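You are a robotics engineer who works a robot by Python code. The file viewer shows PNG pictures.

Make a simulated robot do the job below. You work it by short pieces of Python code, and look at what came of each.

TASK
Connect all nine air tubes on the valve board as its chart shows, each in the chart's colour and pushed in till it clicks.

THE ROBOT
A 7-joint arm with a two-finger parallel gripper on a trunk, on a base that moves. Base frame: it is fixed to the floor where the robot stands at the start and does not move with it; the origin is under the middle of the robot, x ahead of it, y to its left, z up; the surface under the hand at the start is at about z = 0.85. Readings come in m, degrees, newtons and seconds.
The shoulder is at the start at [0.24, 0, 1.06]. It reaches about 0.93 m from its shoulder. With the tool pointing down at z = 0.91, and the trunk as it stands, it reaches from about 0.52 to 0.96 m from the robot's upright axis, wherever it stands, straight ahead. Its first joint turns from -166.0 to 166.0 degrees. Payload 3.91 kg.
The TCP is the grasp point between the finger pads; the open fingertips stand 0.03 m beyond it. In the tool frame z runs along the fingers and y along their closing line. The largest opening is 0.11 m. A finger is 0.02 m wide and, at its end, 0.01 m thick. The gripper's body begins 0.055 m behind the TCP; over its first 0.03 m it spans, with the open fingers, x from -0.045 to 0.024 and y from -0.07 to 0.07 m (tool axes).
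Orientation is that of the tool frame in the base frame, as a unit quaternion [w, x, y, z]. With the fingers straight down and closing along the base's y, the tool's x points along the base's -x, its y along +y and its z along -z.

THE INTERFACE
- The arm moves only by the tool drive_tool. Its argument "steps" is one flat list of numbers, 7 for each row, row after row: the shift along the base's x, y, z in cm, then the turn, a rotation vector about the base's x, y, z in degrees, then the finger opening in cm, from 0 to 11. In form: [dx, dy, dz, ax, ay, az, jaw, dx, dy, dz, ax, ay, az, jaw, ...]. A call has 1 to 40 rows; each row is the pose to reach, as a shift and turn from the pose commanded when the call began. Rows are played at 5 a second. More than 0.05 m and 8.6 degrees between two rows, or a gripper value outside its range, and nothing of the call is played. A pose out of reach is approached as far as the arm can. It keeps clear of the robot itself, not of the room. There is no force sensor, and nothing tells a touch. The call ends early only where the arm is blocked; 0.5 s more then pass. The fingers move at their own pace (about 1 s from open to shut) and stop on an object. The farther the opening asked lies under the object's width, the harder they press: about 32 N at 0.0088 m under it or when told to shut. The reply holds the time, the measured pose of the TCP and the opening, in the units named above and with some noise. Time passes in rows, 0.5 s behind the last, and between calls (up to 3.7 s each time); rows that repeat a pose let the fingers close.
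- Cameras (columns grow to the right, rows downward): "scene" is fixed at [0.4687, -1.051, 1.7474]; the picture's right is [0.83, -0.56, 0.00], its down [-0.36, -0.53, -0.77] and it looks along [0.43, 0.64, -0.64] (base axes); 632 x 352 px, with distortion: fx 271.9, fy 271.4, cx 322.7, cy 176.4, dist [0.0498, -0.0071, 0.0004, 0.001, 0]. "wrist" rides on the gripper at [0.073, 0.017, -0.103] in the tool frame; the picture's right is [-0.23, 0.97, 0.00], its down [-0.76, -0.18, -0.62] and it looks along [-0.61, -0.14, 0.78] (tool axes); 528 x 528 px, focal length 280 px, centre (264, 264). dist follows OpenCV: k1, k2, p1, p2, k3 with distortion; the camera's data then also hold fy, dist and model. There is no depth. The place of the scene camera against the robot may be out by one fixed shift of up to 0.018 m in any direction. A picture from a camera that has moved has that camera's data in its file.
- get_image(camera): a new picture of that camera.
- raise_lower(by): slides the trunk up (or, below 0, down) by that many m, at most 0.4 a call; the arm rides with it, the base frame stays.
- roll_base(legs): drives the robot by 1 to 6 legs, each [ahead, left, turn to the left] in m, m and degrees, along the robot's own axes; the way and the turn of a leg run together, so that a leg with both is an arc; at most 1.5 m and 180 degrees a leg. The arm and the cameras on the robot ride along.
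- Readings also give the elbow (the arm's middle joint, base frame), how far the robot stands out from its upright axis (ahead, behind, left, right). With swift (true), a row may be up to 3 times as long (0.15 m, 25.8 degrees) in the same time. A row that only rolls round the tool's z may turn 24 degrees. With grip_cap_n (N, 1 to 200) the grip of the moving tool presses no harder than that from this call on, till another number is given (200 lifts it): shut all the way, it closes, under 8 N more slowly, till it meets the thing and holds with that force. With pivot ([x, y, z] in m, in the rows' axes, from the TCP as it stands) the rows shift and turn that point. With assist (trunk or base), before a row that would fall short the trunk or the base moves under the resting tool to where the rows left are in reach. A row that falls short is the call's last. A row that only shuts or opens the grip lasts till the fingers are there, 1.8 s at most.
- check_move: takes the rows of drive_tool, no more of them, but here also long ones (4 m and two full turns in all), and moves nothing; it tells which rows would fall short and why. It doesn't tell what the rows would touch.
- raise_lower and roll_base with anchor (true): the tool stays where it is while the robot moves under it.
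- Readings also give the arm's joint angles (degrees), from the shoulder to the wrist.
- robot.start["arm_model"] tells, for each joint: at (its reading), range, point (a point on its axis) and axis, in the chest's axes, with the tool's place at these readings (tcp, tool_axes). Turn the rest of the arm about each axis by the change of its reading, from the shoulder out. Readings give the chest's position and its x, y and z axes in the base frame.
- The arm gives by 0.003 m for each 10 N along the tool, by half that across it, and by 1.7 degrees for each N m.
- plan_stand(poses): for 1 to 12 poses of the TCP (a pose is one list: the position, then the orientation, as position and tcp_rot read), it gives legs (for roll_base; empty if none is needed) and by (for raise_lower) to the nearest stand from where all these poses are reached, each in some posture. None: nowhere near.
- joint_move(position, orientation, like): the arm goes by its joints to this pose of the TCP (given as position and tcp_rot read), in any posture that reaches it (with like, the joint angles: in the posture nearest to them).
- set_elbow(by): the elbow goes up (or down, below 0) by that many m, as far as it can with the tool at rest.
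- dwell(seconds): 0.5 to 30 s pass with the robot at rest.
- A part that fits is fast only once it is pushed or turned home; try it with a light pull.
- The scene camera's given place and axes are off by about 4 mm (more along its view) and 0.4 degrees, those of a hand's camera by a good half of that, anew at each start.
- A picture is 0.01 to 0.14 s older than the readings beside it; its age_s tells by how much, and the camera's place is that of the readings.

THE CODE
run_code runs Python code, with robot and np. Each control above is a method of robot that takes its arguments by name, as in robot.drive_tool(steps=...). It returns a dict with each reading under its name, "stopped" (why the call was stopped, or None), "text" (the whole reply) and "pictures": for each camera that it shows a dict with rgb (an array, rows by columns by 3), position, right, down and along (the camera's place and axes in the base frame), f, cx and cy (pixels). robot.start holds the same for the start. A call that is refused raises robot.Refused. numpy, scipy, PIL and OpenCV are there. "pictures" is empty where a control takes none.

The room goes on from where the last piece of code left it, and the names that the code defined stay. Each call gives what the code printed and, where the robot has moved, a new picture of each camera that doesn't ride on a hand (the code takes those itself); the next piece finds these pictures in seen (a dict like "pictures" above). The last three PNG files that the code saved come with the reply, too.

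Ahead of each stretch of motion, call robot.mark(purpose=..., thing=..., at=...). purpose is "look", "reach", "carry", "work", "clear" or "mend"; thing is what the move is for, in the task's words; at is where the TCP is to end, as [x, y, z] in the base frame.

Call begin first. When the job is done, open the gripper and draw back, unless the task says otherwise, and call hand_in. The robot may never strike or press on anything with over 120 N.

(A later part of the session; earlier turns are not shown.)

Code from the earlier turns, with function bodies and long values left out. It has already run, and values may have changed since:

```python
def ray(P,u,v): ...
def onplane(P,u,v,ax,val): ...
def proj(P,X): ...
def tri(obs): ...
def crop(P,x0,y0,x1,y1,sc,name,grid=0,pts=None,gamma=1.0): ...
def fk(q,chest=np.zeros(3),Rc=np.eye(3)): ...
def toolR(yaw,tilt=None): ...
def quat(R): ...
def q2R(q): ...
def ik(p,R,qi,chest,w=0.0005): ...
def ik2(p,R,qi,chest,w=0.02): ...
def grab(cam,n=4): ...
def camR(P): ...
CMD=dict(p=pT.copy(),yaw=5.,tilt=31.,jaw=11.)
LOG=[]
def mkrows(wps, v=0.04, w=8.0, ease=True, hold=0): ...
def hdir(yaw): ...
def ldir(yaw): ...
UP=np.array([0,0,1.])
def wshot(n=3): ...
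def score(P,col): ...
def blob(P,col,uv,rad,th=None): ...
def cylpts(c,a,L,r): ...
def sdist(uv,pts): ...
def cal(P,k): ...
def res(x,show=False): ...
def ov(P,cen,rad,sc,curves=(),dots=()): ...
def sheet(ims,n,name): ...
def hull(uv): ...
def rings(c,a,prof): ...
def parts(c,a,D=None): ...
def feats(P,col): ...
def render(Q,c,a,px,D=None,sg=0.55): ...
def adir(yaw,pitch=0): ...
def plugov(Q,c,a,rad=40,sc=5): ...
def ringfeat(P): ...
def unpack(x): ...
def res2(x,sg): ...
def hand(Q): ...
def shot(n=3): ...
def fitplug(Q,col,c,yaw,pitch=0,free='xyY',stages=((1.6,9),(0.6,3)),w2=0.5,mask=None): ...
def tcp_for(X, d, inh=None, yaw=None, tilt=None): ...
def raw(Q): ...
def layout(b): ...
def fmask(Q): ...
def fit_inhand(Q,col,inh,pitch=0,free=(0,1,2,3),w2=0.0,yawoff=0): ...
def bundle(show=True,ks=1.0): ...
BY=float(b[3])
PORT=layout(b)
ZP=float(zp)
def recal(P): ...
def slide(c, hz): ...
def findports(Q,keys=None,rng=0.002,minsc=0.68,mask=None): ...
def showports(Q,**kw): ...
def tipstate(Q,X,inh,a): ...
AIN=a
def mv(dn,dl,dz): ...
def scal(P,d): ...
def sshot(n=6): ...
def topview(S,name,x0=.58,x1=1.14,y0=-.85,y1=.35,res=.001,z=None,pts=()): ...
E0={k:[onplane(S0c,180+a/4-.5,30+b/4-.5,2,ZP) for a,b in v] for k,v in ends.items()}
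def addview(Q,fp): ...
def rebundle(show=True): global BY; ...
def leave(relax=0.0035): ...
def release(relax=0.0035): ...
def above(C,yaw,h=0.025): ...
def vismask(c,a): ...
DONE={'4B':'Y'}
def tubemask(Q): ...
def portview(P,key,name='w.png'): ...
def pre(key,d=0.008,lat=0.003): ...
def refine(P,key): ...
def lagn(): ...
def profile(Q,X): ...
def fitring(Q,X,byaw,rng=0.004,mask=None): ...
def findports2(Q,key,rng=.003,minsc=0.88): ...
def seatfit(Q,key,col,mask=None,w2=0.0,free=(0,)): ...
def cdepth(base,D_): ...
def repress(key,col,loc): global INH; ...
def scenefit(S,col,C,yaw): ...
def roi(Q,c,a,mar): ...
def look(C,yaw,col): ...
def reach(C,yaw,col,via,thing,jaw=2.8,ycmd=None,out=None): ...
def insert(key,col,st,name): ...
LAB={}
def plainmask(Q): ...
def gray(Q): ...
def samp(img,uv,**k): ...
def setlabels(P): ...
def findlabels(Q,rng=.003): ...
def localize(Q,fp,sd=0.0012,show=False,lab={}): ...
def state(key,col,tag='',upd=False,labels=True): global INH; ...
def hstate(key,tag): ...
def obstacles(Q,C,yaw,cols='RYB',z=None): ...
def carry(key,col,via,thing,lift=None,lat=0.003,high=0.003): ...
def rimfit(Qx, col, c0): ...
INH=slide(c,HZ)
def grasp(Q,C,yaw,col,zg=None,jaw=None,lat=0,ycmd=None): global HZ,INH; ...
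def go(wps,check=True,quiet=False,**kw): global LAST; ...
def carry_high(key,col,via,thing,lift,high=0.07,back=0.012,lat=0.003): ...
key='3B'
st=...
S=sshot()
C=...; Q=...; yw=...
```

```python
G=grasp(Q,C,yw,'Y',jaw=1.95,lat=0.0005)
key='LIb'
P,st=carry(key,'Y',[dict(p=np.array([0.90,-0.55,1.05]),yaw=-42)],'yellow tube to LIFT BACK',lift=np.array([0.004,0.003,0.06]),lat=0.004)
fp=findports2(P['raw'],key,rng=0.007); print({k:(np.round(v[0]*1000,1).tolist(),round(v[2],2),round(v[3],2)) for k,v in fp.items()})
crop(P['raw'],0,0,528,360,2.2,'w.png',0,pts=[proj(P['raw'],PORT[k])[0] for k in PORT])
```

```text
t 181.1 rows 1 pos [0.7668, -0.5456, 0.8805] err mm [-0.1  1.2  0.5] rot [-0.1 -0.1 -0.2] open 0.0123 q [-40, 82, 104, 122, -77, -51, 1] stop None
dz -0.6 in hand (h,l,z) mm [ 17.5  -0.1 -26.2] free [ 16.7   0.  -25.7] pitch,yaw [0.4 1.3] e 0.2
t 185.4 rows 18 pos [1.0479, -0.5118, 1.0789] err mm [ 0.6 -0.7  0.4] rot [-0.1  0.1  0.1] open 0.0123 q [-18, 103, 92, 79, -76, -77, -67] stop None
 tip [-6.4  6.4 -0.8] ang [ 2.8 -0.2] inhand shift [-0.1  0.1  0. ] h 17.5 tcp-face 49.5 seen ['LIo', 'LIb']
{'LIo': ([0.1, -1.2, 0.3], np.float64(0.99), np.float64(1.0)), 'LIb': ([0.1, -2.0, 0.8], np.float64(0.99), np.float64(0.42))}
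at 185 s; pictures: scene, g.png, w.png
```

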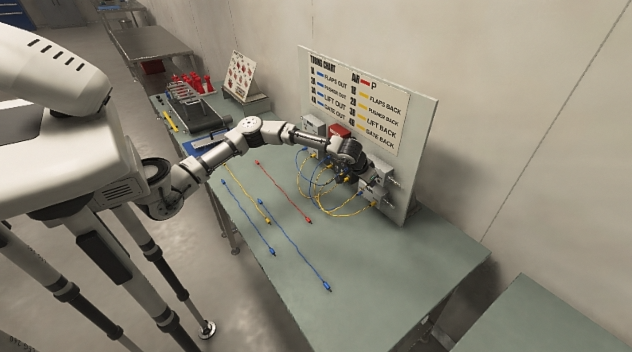

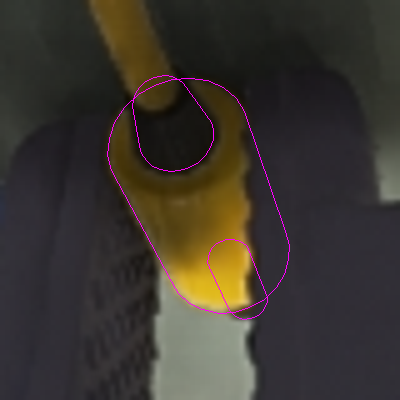

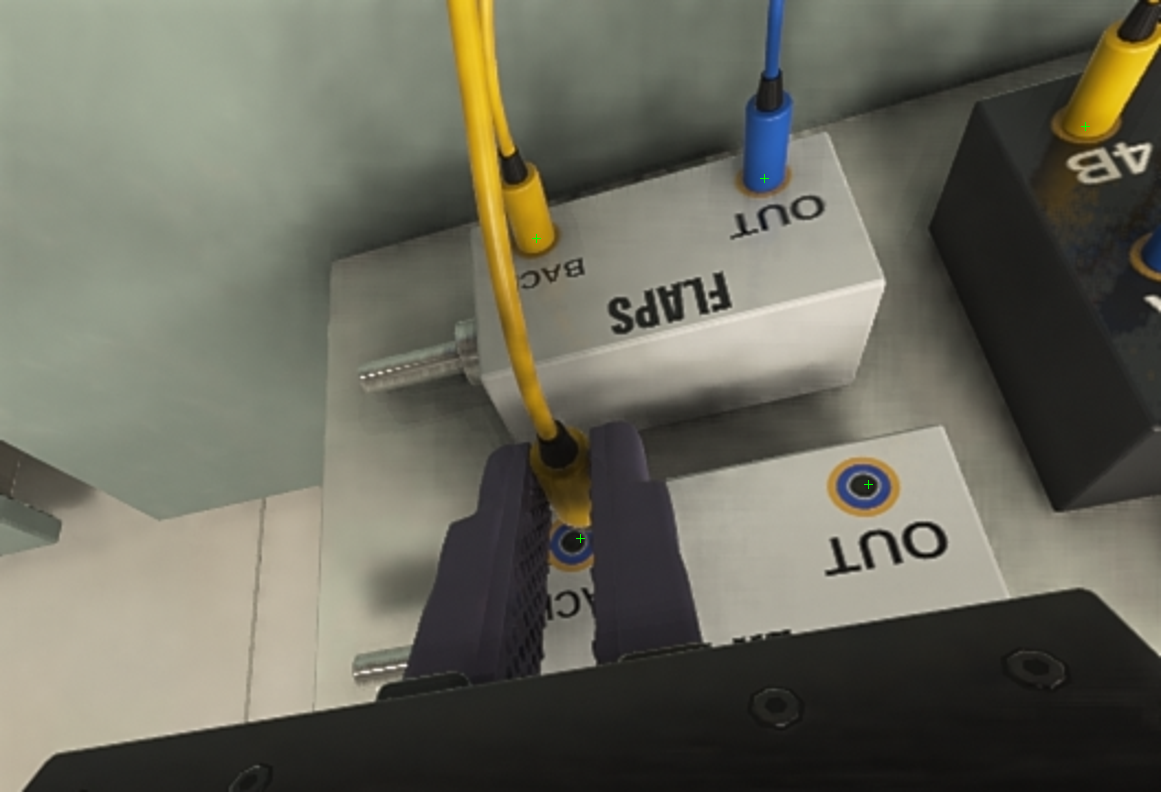

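```python
PORT['LIo']=PORT['FLo']+UP*0.1195; PORT['LIb']=PORT['FLb']+UP*0.1195
PORT['PUo']=PORT['GAo']+UP*0.1197; PORT['PUb']=PORT['GAb']+UP*0.1197
Qr=P['raw']; fp=findports2(Qr,key); P=localize(Qr,fp,show=True); P['raw']=Qr; st,an=tipstate(P,PORT[key],INH,AIN); print(st*1000); setlabels(P)
P=insert(key,'Y',st,'LIFT BACK')
S=sshot(); topview(S,'s.png')
```

```text
seen ['LIo', 'LIb'] shift [ 0.1 -0.3 -0.2] max res 0.8
[-6.84431763  6.58304902 -0.54948819]
entered tip [ 4.6  0.  -0.3] ang [ 2.8 -0.4] inhand shift [0.1 0.3 0. ] h 17.7 tcp-face 38.7 seen ['LIo', 'LFLo', 'LFLb', 'LLIo', 'LLIb']
t 187.6 rows 4 pos [1.0713, -0.5164, 1.0798] err mm [-7.7 -0.2  1. ] rot [0.  1.3 0. ] open 0.012 q [-14, 102, 92, 70, -76, -77, -62] stop None
home tip [16.1 -0.  -0.7] ang [ 2.8 -1.4] inhand shift [ 0.8  0.3 -0. ] h 18.3 tcp-face 27.3 seen ['LIo', 'LFLo', 'LFLb', 'LLIo', 'LLIb']
light pull tip [15.9  0.  -0.2] ang [2.7 0.2] inhand shift [ 0.8  0.3 -0. ] h 18.3 tcp-face 28.3 seen ['LIo', 'LFLo', 'LFLb', 'LLIo', 'LLIb']
at 188 s; pictures: scene, w.png, s.png
```

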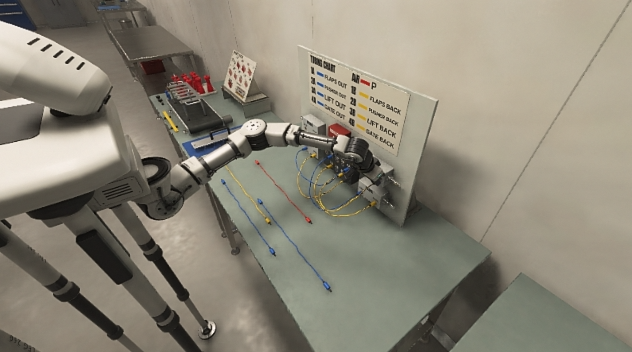

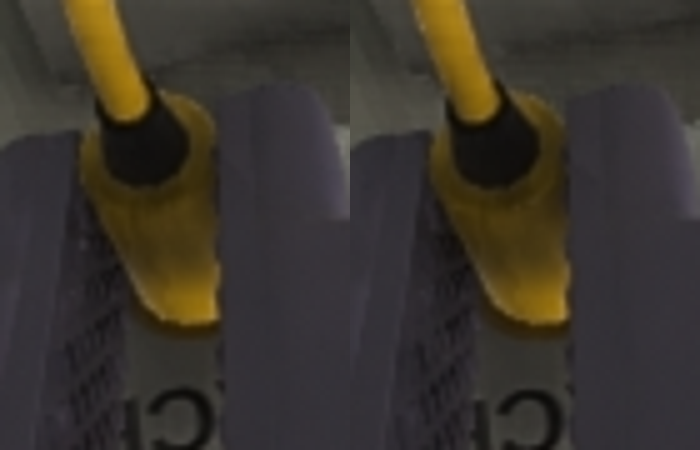

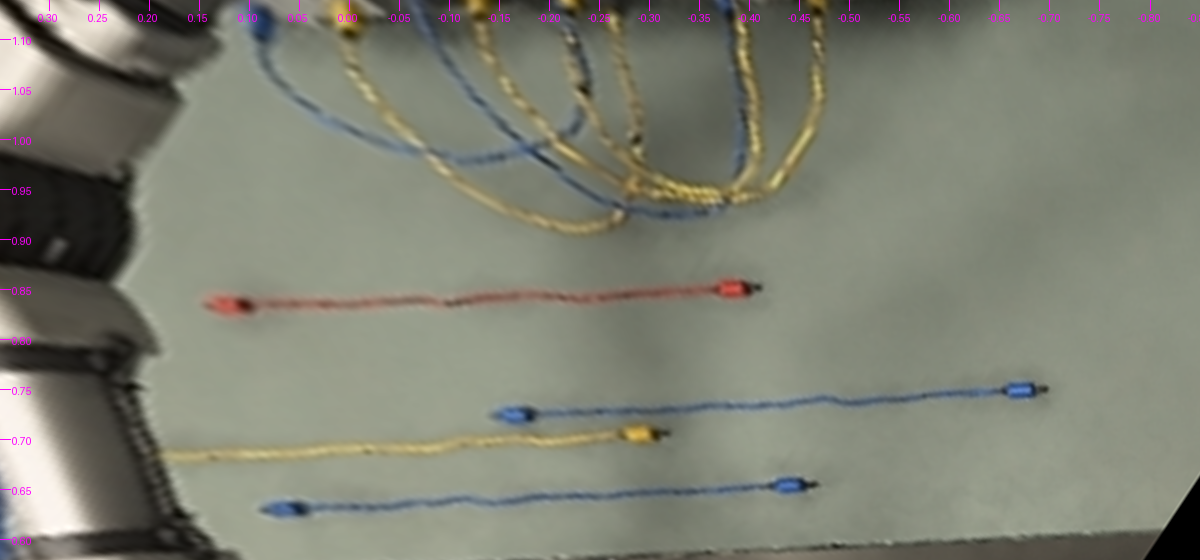

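```python
HZ=0.0262
release(0.0027)
Q,C,yw,e=reach(np.array([0.726,-0.163,ZP]),92.7,'B',[dict(p=np.array([0.87,-0.36,1.09]),yaw=42)],'blue tube',out=-hdir(BY)*0.03+UP*0.032,jaw=2.3)
obstacles(Q,C,yw)
```

```text
t 193.5 rows 20 pos [0.7261, -0.1798, 0.9046] err mm [-0.7 -0.3 -0.1] rot [ 0.2 -0.2 -0.2] open 0.0237 q [-64, 100, 110, 134, -74, -98, -163] stop None
plug [ 0.7261 -0.162   0.8547] 92.3 e 0.22 moved [0.1 1.  0. ]
nearest edges (right,left) mm {'Y': (None, np.float64(20.3))}
at 194 s; pictures: scene, w.png
```

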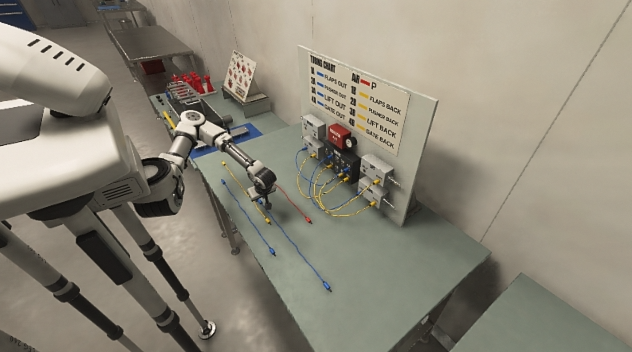

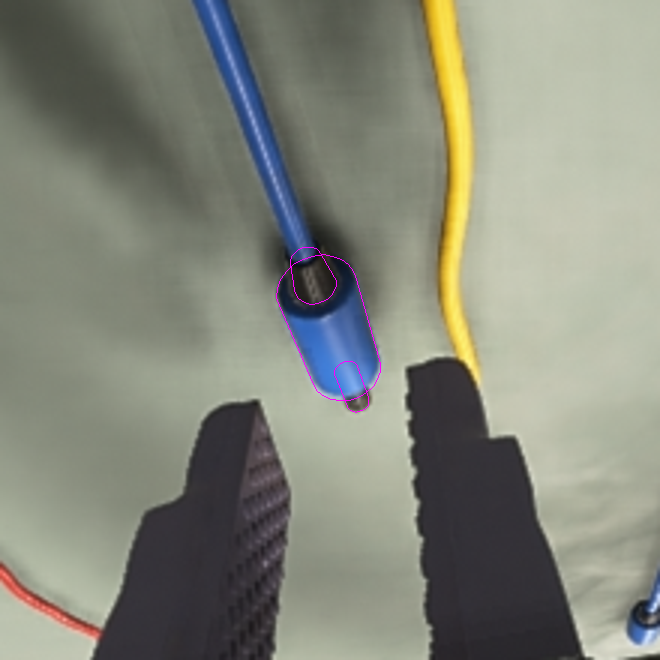

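```python
G=grasp(Q,C-hdir(yw)*(-0.0007),yw,'B',jaw=1.87,lat=-0.0006)
key='3A'
P,st=carry(key,'B',[dict(p=np.array([0.87,-0.22,1.06]),yaw=48)],'blue tube to port 3A',lift=np.array([0.005,-0.003,0.055]),high=0.012)
```

```text
t 195.5 rows 1 pos [0.7269, -0.1769, 0.8805] err mm [-0.7  1.   0.5] rot [ 0.2  0.1 -0.1] open 0.0123 q [-63, 98, 114, 133, -71, -97, -164] stop None
dz -1.0 in hand (h,l,z) mm [ 15.9  -0.2 -26.2] free [ 15.9  -0.2 -26.2] pitch,yaw [-1.8 -0.3] e 0.24
t 199.6 rows 18 pos [1.0391, -0.2991, 1.0284] err mm [0.2 0.6 0.3] rot [-0.3  0.  -0.1] open 0.0123 q [-46, 99, 92, 94, -73, -68, -56] stop None
 tip [-7.4  3.5  0.4] ang [ 2.5 -0.1] inhand shift [-0.1  0.2 -0. ] h 15.8 tcp-face 48.9 seen ['2B', '2A', '3A', 'P']
at 200 s; pictures: scene, g.png, w.png
```

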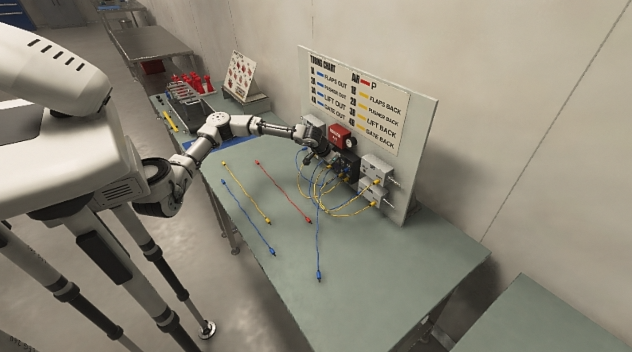

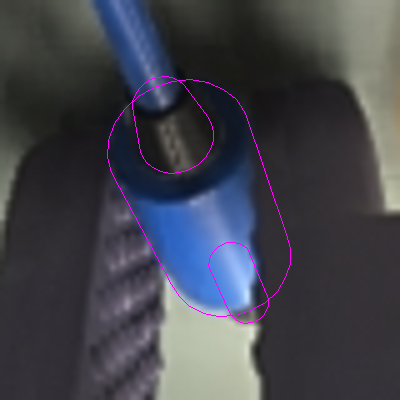

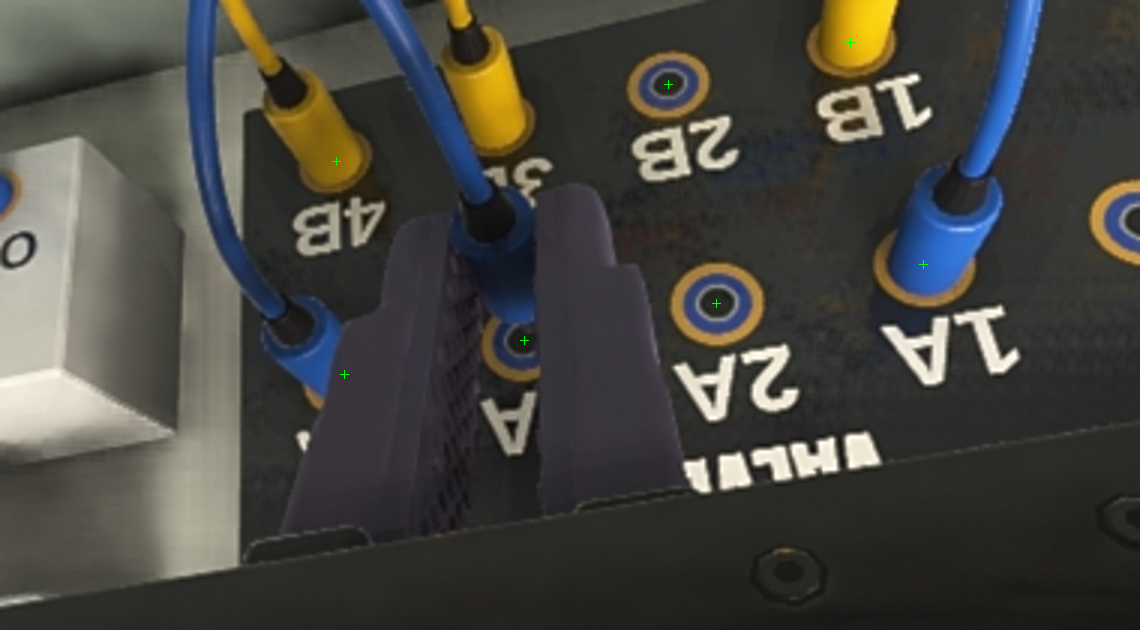

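```python
P=insert(key,'B',st,'port 3A')
S=sshot(); topview(S,'s.png')
```

```text
entered tip [ 5.3 -0.3 -1.1] ang [ 2.8 -0.3] inhand shift [-0.6  0.5  0. ] h 15.3 tcp-face 35.6 seen ['2B', '2A', 'P']
t 201.7 rows 4 pos [1.0624, -0.302, 1.0281] err mm [-8.5 -0.3  0.7] rot [ 0.1  1.3 -0.1] open 0.0123 q [-42, 98, 92, 87, -75, -69, -52] stop None
home tip [14.5 -0.3 -1.1] ang [ 2.7 -1.4] inhand shift [-1.1  0.5  0. ] h 14.8 tcp-face 25.4 seen ['2B', '2A', 'P']
light pull tip [14.9 -0.3 -0.5] ang [2.7 0.5] inhand shift [-0.8  0.5  0. ] h 15.1 tcp-face 26.2 seen ['2B', '2A', 'P']
at 203 s; pictures: scene, w.png, s.png
```

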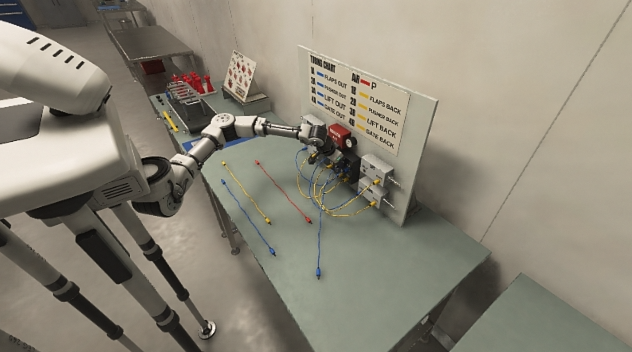

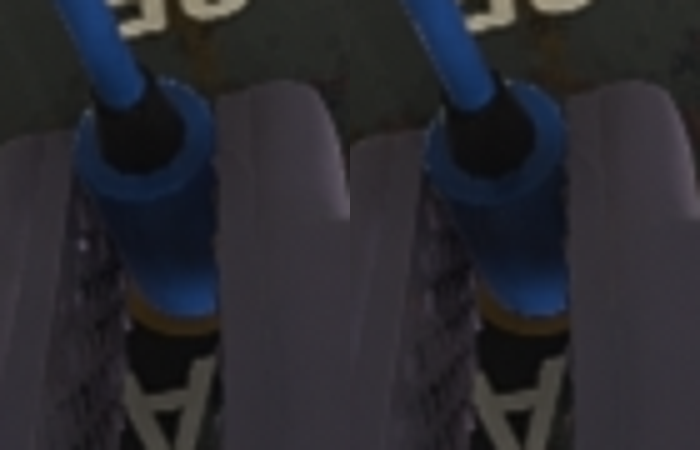

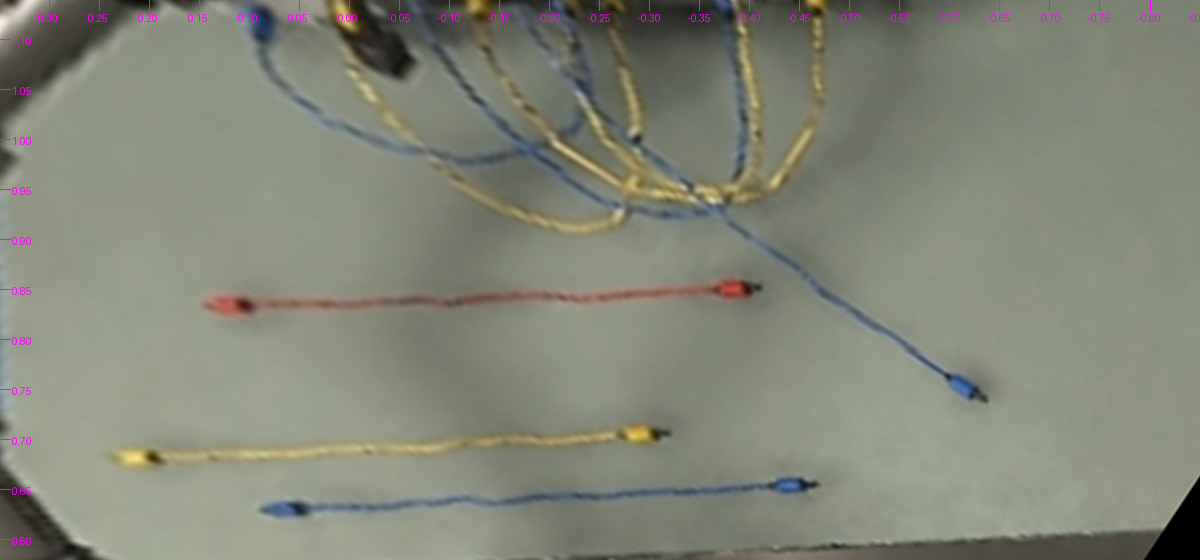

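```python
HZ=0.0262
C=scenefit(S,'B',(0.753,-0.612),-122); print(C)
release(0.0027)
Q,C,yw,e=reach(C,-122.,'B',[dict(p=np.array([0.90,-0.43,1.085]),yaw=-58)],'free end of the blue tube',out=-hdir(BY)*0.025+UP*0.04)
obstacles(Q,C,yw)
```

```text
[ 0.75361757 -0.61340168  0.85469608]
t 209.0 rows 25 pos [0.7632, -0.5989, 0.9034] err mm [ 0.8  0.5 -1.3] rot [0.3 0.1 0.3] open 0.0271 q [-27, 77, 93, 107, -98, -68, 46] stop None
plug [ 0.7527 -0.6124  0.8547] -122.5 e 0.17 moved [-0.9  1.   0. ]
nearest edges (right,left) mm {}
at 209 s; pictures: scene, w.png
```

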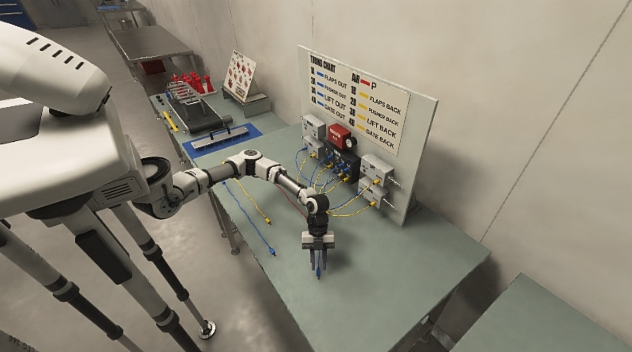

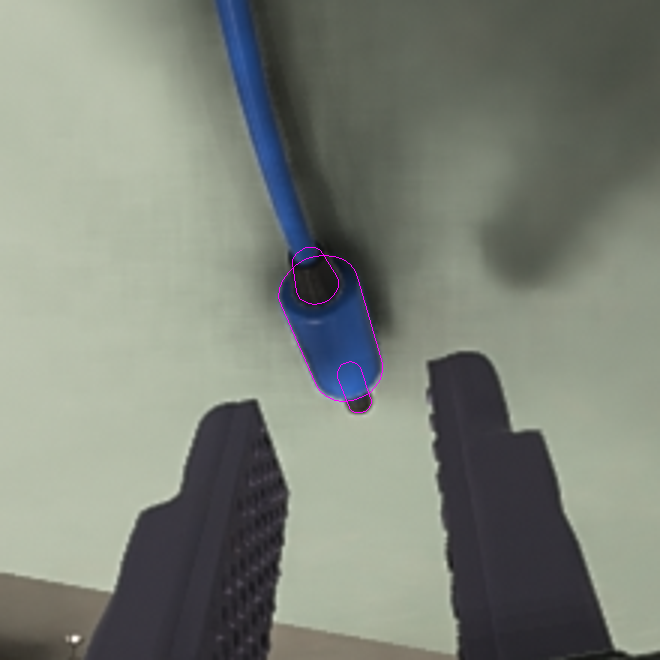

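```python
G=grasp(Q,C,yw,'B')
key='LIo'
P,st=carry(key,'B',[dict(p=np.array([0.88,-0.52,1.07]),yaw=-58)],'blue tube to LIFT OUT',lift=np.array([0.01,0.008,0.05]),high=0.01)
```

```text
t 211.0 rows 1 pos [0.7618, -0.5991, 0.8796] err mm [ 0.9 -0.2 -0.4] rot [ 0.  -0.1 -0.2] open 0.0124 q [-27, 75, 95, 106, -96, -68, 48] stop None
dz -0.8 in hand (h,l,z) mm [ 16.5  -0.  -26.2] free [ 16.9  -0.1 -26.4] pitch,yaw [-0.7  0.9] e 0.24
t 216.0 rows 23 pos [1.0457, -0.4347, 1.0789] err mm [ 1.3 -0.2 -0.2] rot [-0.1  0.1 -0.2] open 0.0124 q [-28, 103, 91, 86, -76, -75, -64] stop None
 tip [-7.1  2.8 -0.9] ang [ 2.6 -0.2] inhand shift [-0.   0.2  0. ] h 16.5 tcp-face 49.2 seen ['LIo']
at 216 s; pictures: scene, g.png, w.png
```

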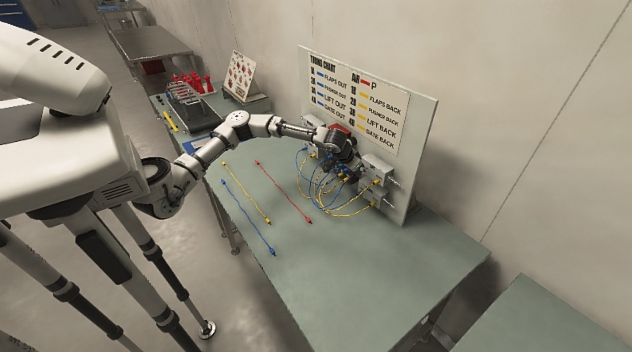

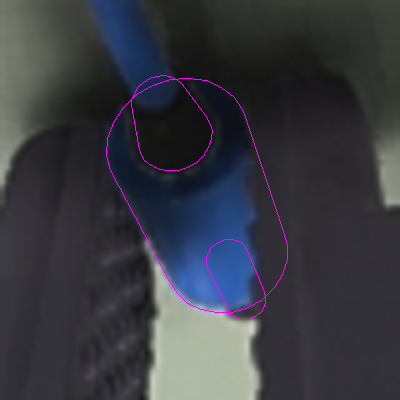

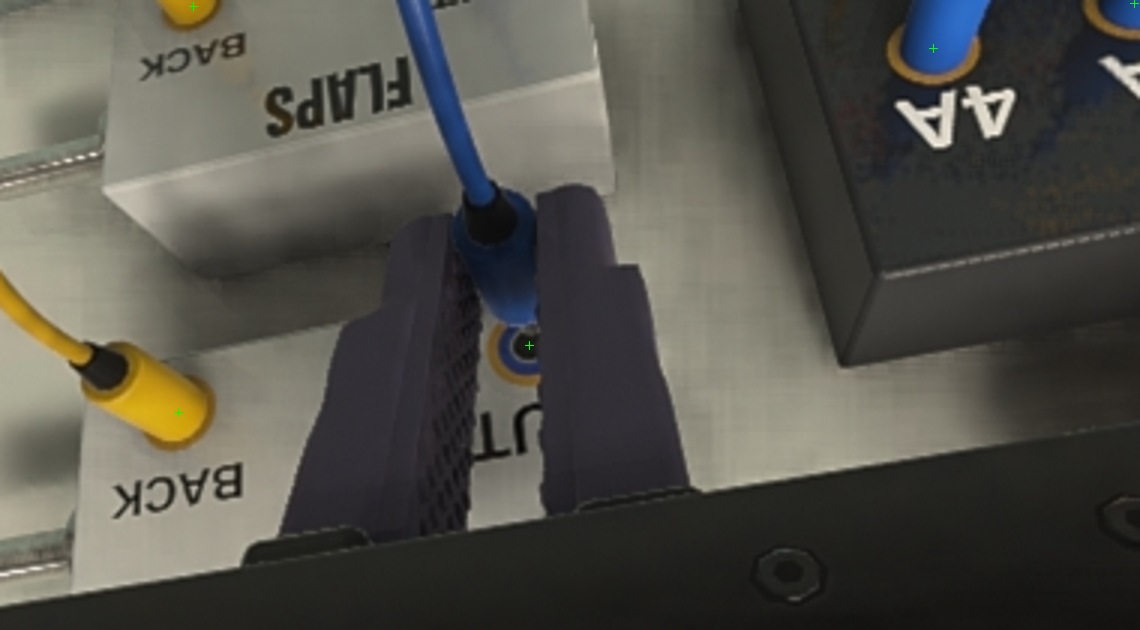

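```python
P=insert(key,'B',st,'LIFT OUT')
S=sshot(); topview(S,'s.png')
```

```text
entered tip [ 5.2  0.2 -0.3] ang [ 2.6 -0.4] inhand shift [ 0.4  0.2 -0. ] h 16.9 tcp-face 37.3 seen ['L3B', 'L3A', 'L4B', 'L4A', 'LFLo', 'LFLb', 'LLIo', 'LLIb']
t 218.3 rows 4 pos [1.0677, -0.4364, 1.0801] err mm [-8.4 -0.6  0.4] rot [0.2 1.2 0.1] open 0.0124 q [-25, 102, 91, 79, -77, -76, -59] stop None
home tip [15.   0.  -0.4] ang [ 2.6 -1.2] inhand shift [-0.2  0.3  0. ] h 16.3 tcp-face 26.5 seen ['L3B', 'L3A', 'L4B', 'L4A', 'LFLo', 'LFLb', 'LLIo', 'LLIb']
light pull tip [14.6  0.1 -0.1] ang [2.4 0.3] inhand shift [-0.2  0.2  0. ] h 16.3 tcp-face 27.5 seen ['L3B', 'L3A', 'L4B', 'L4A', 'LFLo', 'LFLb', 'LLIo', 'LLIb']
at 219 s; pictures: scene, w.png, s.png
```

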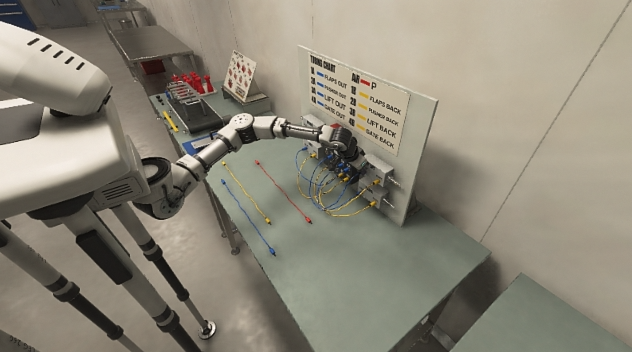

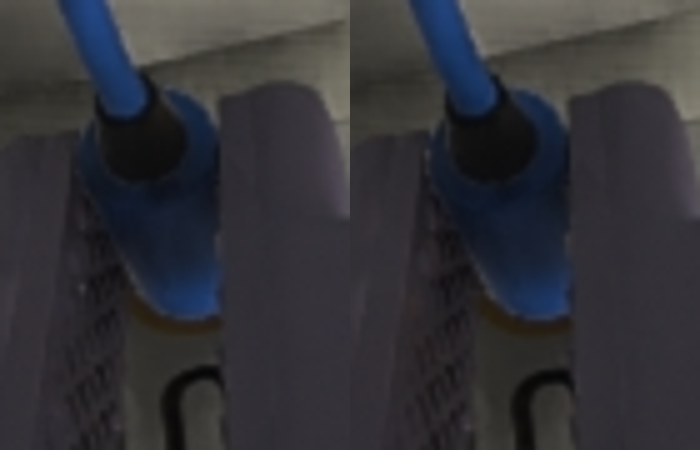

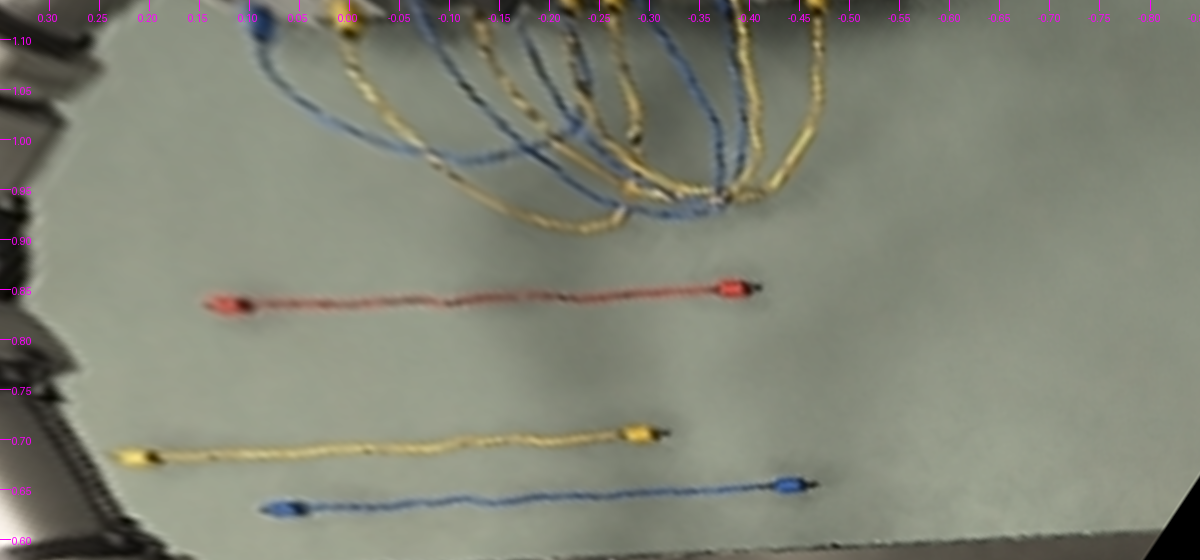

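```python
HZ=0.0262
release(0.0027)
Q,C,yw,e=reach(E0['Y1'][0]+[0,0.001,0],92.7,'Y',[dict(p=np.array([0.86,-0.16,1.10]),yaw=42)],'yellow tube',out=-hdir(BY)*0.032+UP*0.032)
obstacles(Q,C,yw)
```

```text
t 225.5 rows 25 pos [0.6835, 0.1974, 0.9044] err mm [-0.2 -0.  -0.3] rot [-0.2 -0.2 -0.3] open 0.0283 q [-105, 90, 102, 106, -55, -82, -99] stop None
plug [0.6825 0.2185 0.8547] 92.4 e 0.2 moved [-0.4  4.7  0. ]
nearest edges (right,left) mm {}
at 226 s; pictures: scene, w.png
```

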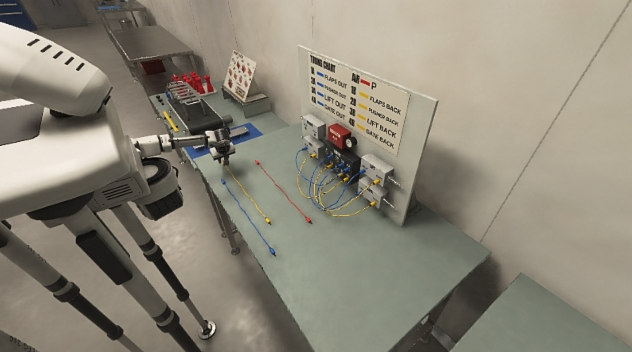

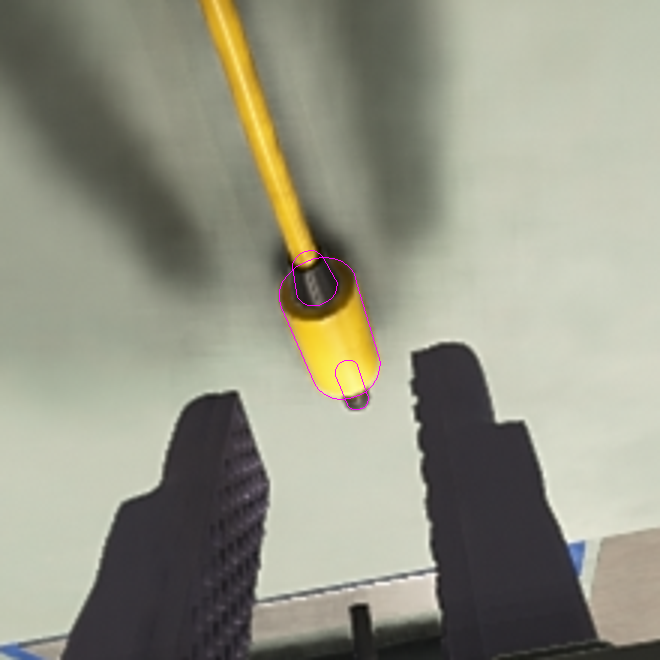

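```python
G=grasp(Q,C,yw,'Y')
key='PUb'
P,st=carry(key,'Y',[dict(p=np.array([0.84,0.07,1.05]),yaw=48)],'yellow tube to PUSHER BACK',lift=np.array([0.005,-0.005,0.045]),lat=0.004)
fp=findports2(P['raw'],key,rng=0.007); print({k:(np.round(v[0]*1000,1).tolist(),round(v[2],2),round(v[3],2)) for k,v in fp.items()})
crop(P['raw'],0,0,528,360,2.2,'w.png',0,pts=[proj(P,PORT[k])[0] for k in PORT])
```

```text
t 227.5 rows 1 pos [0.684, 0.2013, 0.8807] err mm [ 1.  -0.5  0.7] rot [-0.2 -0.   0.1] open 0.012 q [-104, 88, 104, 104, -53, -80, -100] stop None
dz 0.3 in hand (h,l,z) mm [ 16.9  -0.1 -26.2] free [ 14.9   0.2 -25. ] pitch,yaw [-3.3 -0.8] e 0.27
t 231.1 rows 16 pos [1.0287, -0.0835, 1.079] err mm [1.2 0.9 0. ] rot [-0.2  0.  -0. ] open 0.012 q [-64, 96, 84, 86, -82, -69, -27] stop None
 tip [-6.7  3.   0. ] ang [2.7 0.1] inhand shift [-0.2  0.2  0. ] h 16.7 tcp-face 49.2 seen ['2B', '2A', 'P', 'PUb', 'PUo']
{'2B': ([-0.1, 2.3, 2.4], np.float64(0.92), np.float64(1.0)), '2A': ([-0.1, 2.1, 2.1], np.float64(0.95), np.float64(1.0)), 'P': ([-0.1, 2.1, 2.2], np.float64(0.97), np.float64(1.0)), 'PUb': ([-0.1, 1.2, 2.0], np.float64(1.0), np.float64(0.33)), 'PUo': ([-0.0, 0.9, 2.0], np.float64(0.99), np.float64(1.0))}
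at 231 s; pictures: scene, g.png, w.png
```

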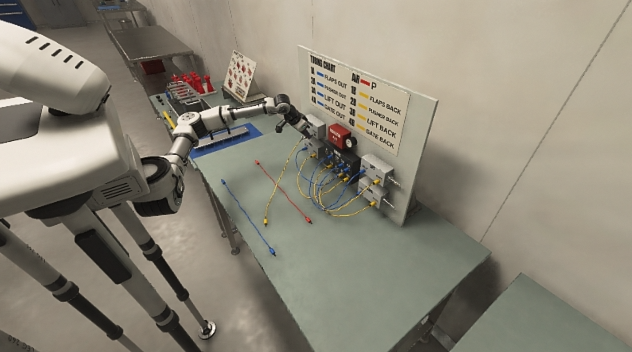

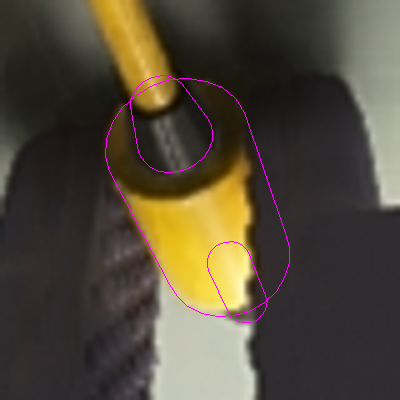

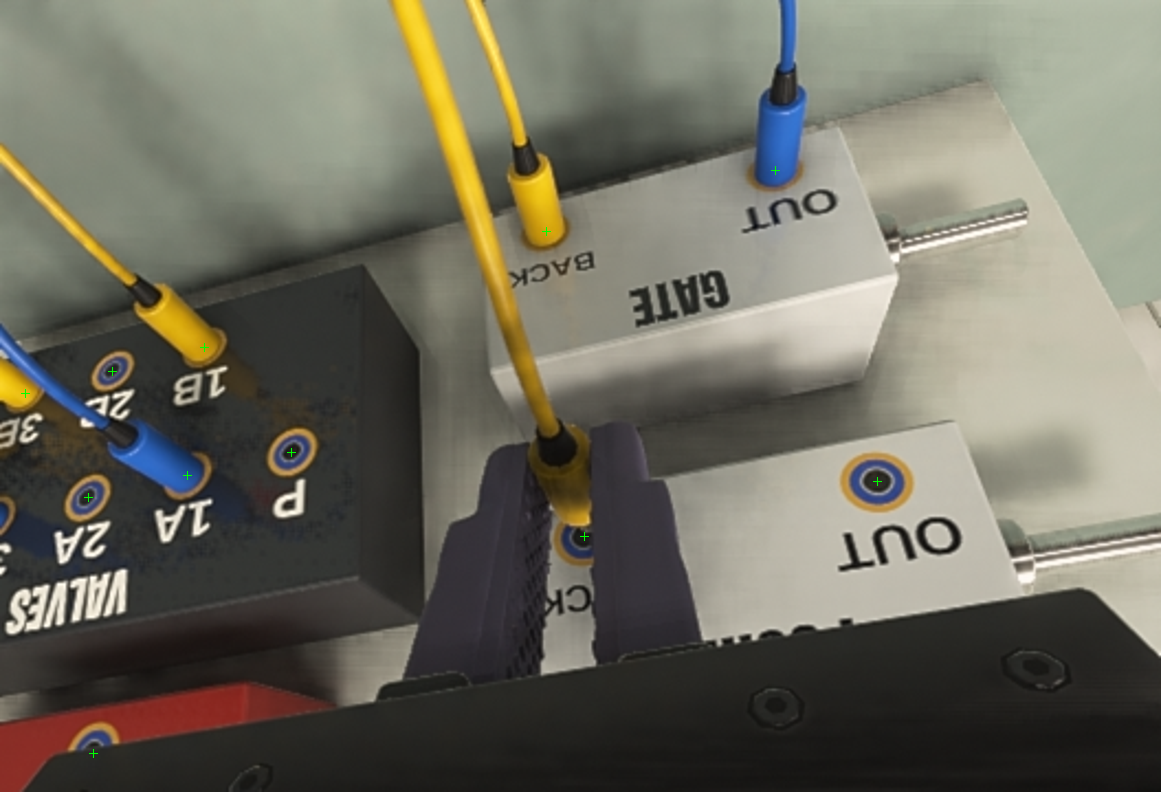

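```python
P=insert(key,'Y',st,'PUSHER BACK')
S=sshot(); topview(S,'s.png')
```

```text
entered tip [ 5.3 -0.  -1.2] ang [ 2.6 -0.1] inhand shift [-0.4  0.3  0. ] h 16.6 tcp-face 36.9 seen ['2B', '2A', 'P', 'PUo']
t 233.4 rows 4 pos [1.0522, -0.0864, 1.0799] err mm [-6.7 -0.4  1.2] rot [-0.2  1.1 -0. ] open 0.012 q [-60, 97, 85, 79, -84, -69, -24] stop None
home tip [16.8 -0.1 -1.2] ang [ 2.5 -1.1] inhand shift [0.6 0.3 0. ] h 17.5 tcp-face 25.9 seen ['2B', '2A', 'P', 'PUo']
light pull tip [17.  -0.1 -0.7] ang [2.5 0.4] inhand shift [0.9 0.2 0. ] h 17.8 tcp-face 26.8 seen ['2B', '2A', 'P', 'AIR', 'PUo']
at 234 s; pictures: scene, w.png, s.png
```

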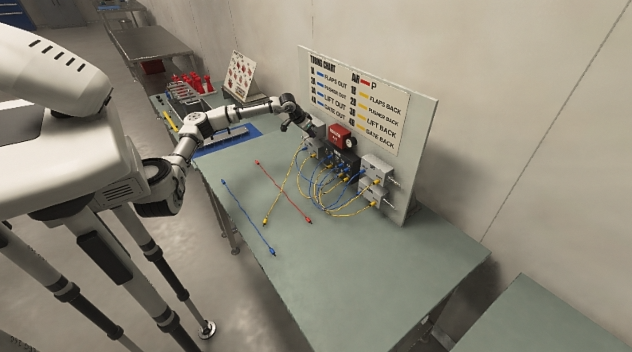

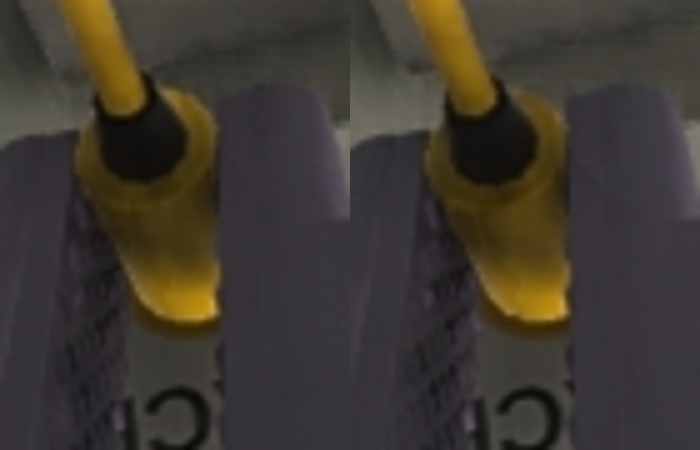

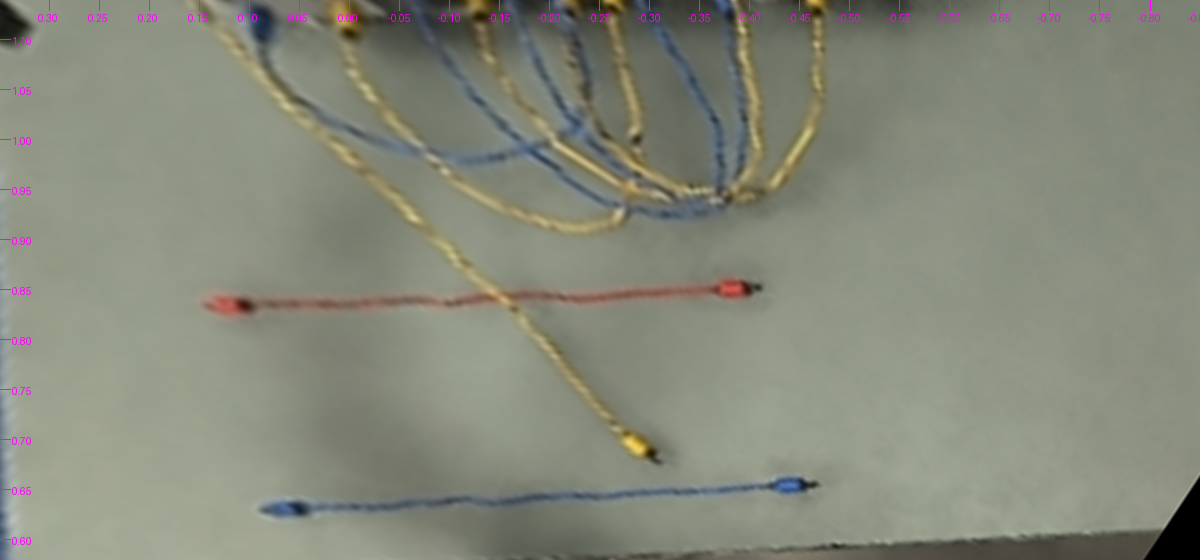

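```python
HZ=0.0262
C=scenefit(S,'Y',(0.695,-0.288),-128); print(C)
release(0.0027)
Q,C,yw,e=reach(C,-128.,'Y',[dict(p=np.array([0.86,-0.19,1.09]),yaw=-62)],'free end of the yellow tube',out=-hdir(BY)*0.028+UP*0.035)
obstacles(Q,C,yw); print(fitplug(Q,'Y',C,yw,free='xyYP',w2=0.3))
```

```text
[ 0.69452623 -0.28925874  0.85469608]
t 240.4 rows 26 pos [0.7062, -0.2769, 0.9031] err mm [ 1.5 -0.6 -1.6] rot [-0.2  0.1 -0. ] open 0.0271 q [-79, 69, 94, 124, -102, -94, 80] stop None
plug [ 0.6941 -0.2861  0.8547] -132.1 e 0.16 moved [-0.4  3.1  0. ]
nearest edges (right,left) mm {}
(array([ 0.69408666, -0.28612572,  0.85469608]), np.float64(-132.13592406027016), np.float64(-0.030394501785688068), np.float64(0.17936152713225287))
at 240 s; pictures: scene, w.png
```

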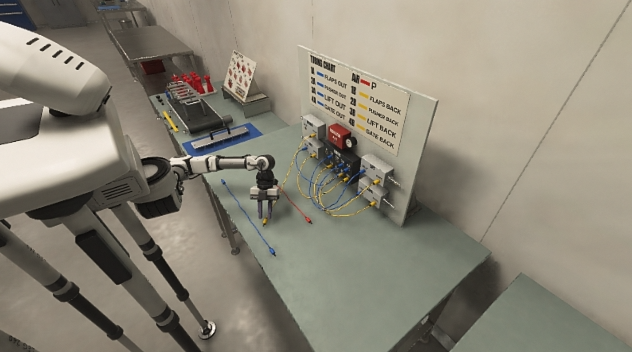

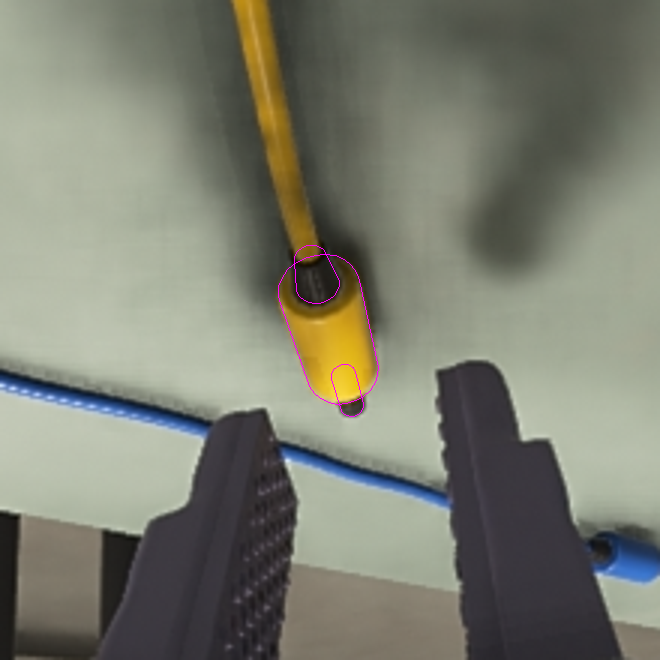

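```python
def oldview(p):
    L_=min(LOG,key=lambda L:np.linalg.norm(L['cmd']['p']-np.array(p))); return recal(L_)
def oldlabels(p,free):
    global DONE
    Qo=oldview(p); keep=dict(DONE)
    for k in free: DONE.pop(k,None)
    fp=findports2(Qo,None); DONE.update(keep); Po=localize(Qo,fp,show=True); setlabels(Po); return dict(LAB)
REF={}
for p,free in [((1.0389,-0.2997,1.0281),['3A']),((1.0322,-0.2205,1.0281),['3A','3B','1A'])]:
    for k,v in oldlabels(p,free).items():
        if k not in REF or len(v[0])>len(REF[k][0]): REF[k]=v
print({k:len(v[0]) for k,v in REF.items()})
G=grasp(Q,C,yw,'Y')
key='2B'
P,st=carry_high(key,'Y',[dict(p=np.array([0.86,-0.30,1.05]),yaw=-60)],'yellow tube to port 2B',lift=np.array([0.008,0.006,0.045]),lat=0.0025)
LAB.clear(); LAB.update(REF); Qr=P['raw']; P=localize(Qr,P['fp'],lab=findlabels(Qr),show=True); P['raw']=Qr
st,an=tipstate(P,PORT[key],INH,AIN); print(st*1000); setlabels(P); portview(P,key)
```

```text
seen ['2B', '2A', '3A', 'P'] shift [-0.6 -1.  -1.4] max res 0.4
  seen ['1A', '2B', '3B', '3A', 'P'] shift [-0.1 -1.3 -0.6] max res 0.4
{'L1B': 1815, 'L1A': 2453, 'L2B': 2244, 'L2A': 2026, 'L3A': 2471, 'L4B': 1926, 'LP': 2504, 'LFLo': 2523, 'L3B': 2362, 'L4A': 2348, 'LGAb': 2105}
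t 242.3 rows 1 pos [0.7053, -0.2728, 0.8805] err mm [1.  0.9 0.5] rot [-0.1  0.2 -0.2] open 0.0124 q [-78, 69, 96, 122, -100, -94, 86] stop None
dz -0.5 in hand (h,l,z) mm [ 18.   -0.2 -26.2] free [ 18.3  -0.2 -26.4] pitch,yaw [0.  0.1] e 0.24
t 248.1 rows 26 pos [1.0356, -0.2608, 0.972] err mm [ 0.7 -0.2 -0.3] rot [ 0.   0.1 -0.2] open 0.0118 q [-50, 88, 90, 95, -64, -70, -52] stop None
 tip [-7.1  2.  -0.6] ang [ 2.4 -0.2] inhand shift [ 0.1  0.5 -0. ] h 18.1 tcp-face 50.8 seen ['2B']
  seen ['2B', 'L1B', 'L2B', 'L4B', 'LFLo'] shift [-0.1 -0.7 -0.2] max res 0.6
[-7.2019931   1.99464922 -0.55045316]
at 248 s; pictures: scene, g.png, w.png
```

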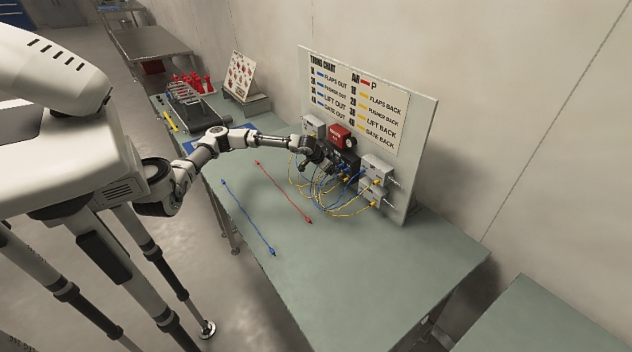

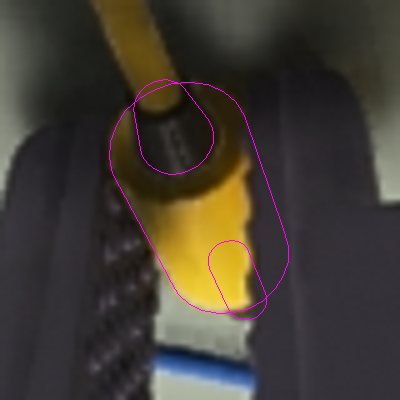

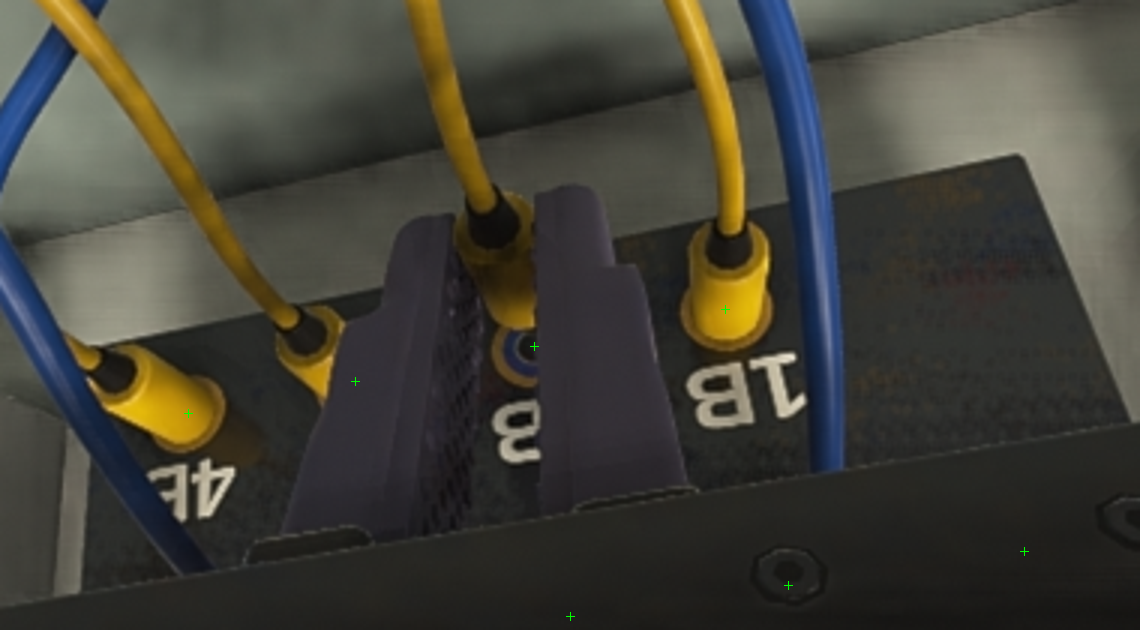

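```python
for nm,Qx in [('grasp',G),('now',P['raw']),('3B pre',oldview((1.0378,-0.2999,0.9724)))]:
    x,c,a,e=fit_inhand(Qx,'Y',INH,free=(0,1,2,3,4)); print(nm,np.round(toolR(0)@c*1000,1),np.round(x[3:],1),round(e,2))
sheet([crop(x,225,175,285,250,7,None,gamma=0.6) for x in (G,P['raw'],oldview((1.0378,-0.2999,0.9724)))],3,'w.png')
```

```text
grasp [ 18.1  -0.2 -26.3] [0.  0.1] 0.24
now [ 18.5   0.4 -26.3] [0.5 0.9] 0.31
3B pre [ 17.4   0.3 -26.5] [0.5 0.9] 0.29
at 248 s; pictures: w.png
```

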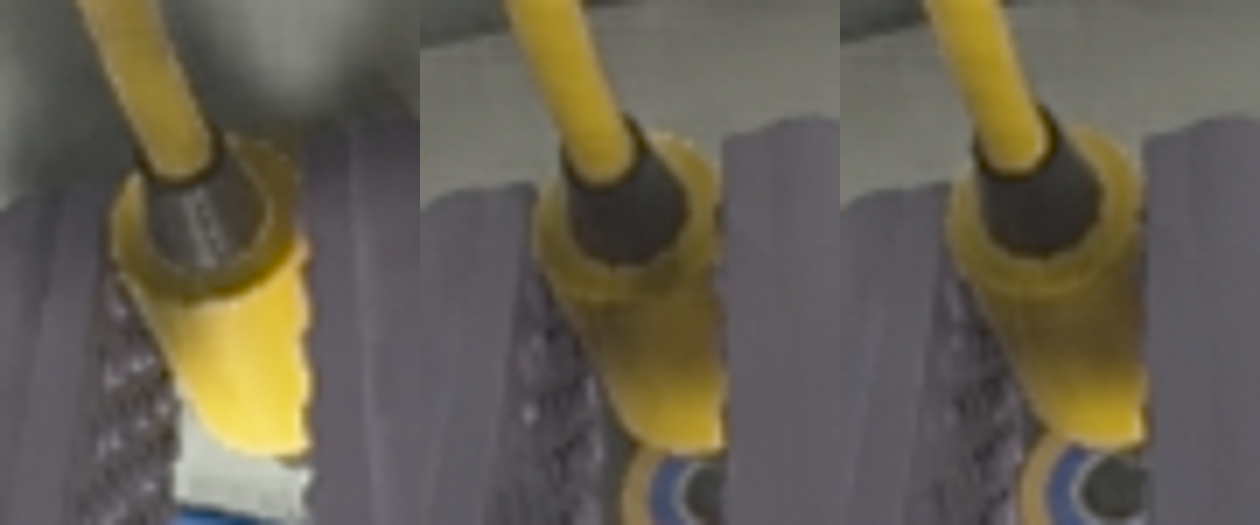

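```python
P=insert(key,'Y',st,'port 2B')
S=sshot(); topview(S,'s.png')
```

```text
entered tip [ 5.8 -0.2 -0.5] ang [ 2.3 -0.5] inhand shift [ 0.   0.5 -0. ] h 18.0 tcp-face 37.7 seen ['L1B', 'L2B', 'L4B', 'LFLo']
t 250.5 rows 4 pos [1.0603, -0.2617, 0.9718] err mm [-6.4 -0.6 -0.8] rot [-0.   1.6 -0.1] open 0.0122 q [-46, 88, 90, 88, -67, -69, -48] stop None
home tip [15.9 -0.3 -1. ] ang [ 2.5 -1.5] inhand shift [ 0.   0.4 -0. ] h 18.0 tcp-face 27.1 seen ['L1B', 'L2B', 'L4B']
light pull tip [16.5 -0.3 -0.5] ang [2.5 0.2] inhand shift [0.4 0.3 0. ] h 18.4 tcp-face 27.7 seen ['L1B', 'L2B', 'L4B', 'LFLo']
at 251 s; pictures: scene, w.png, s.png
```

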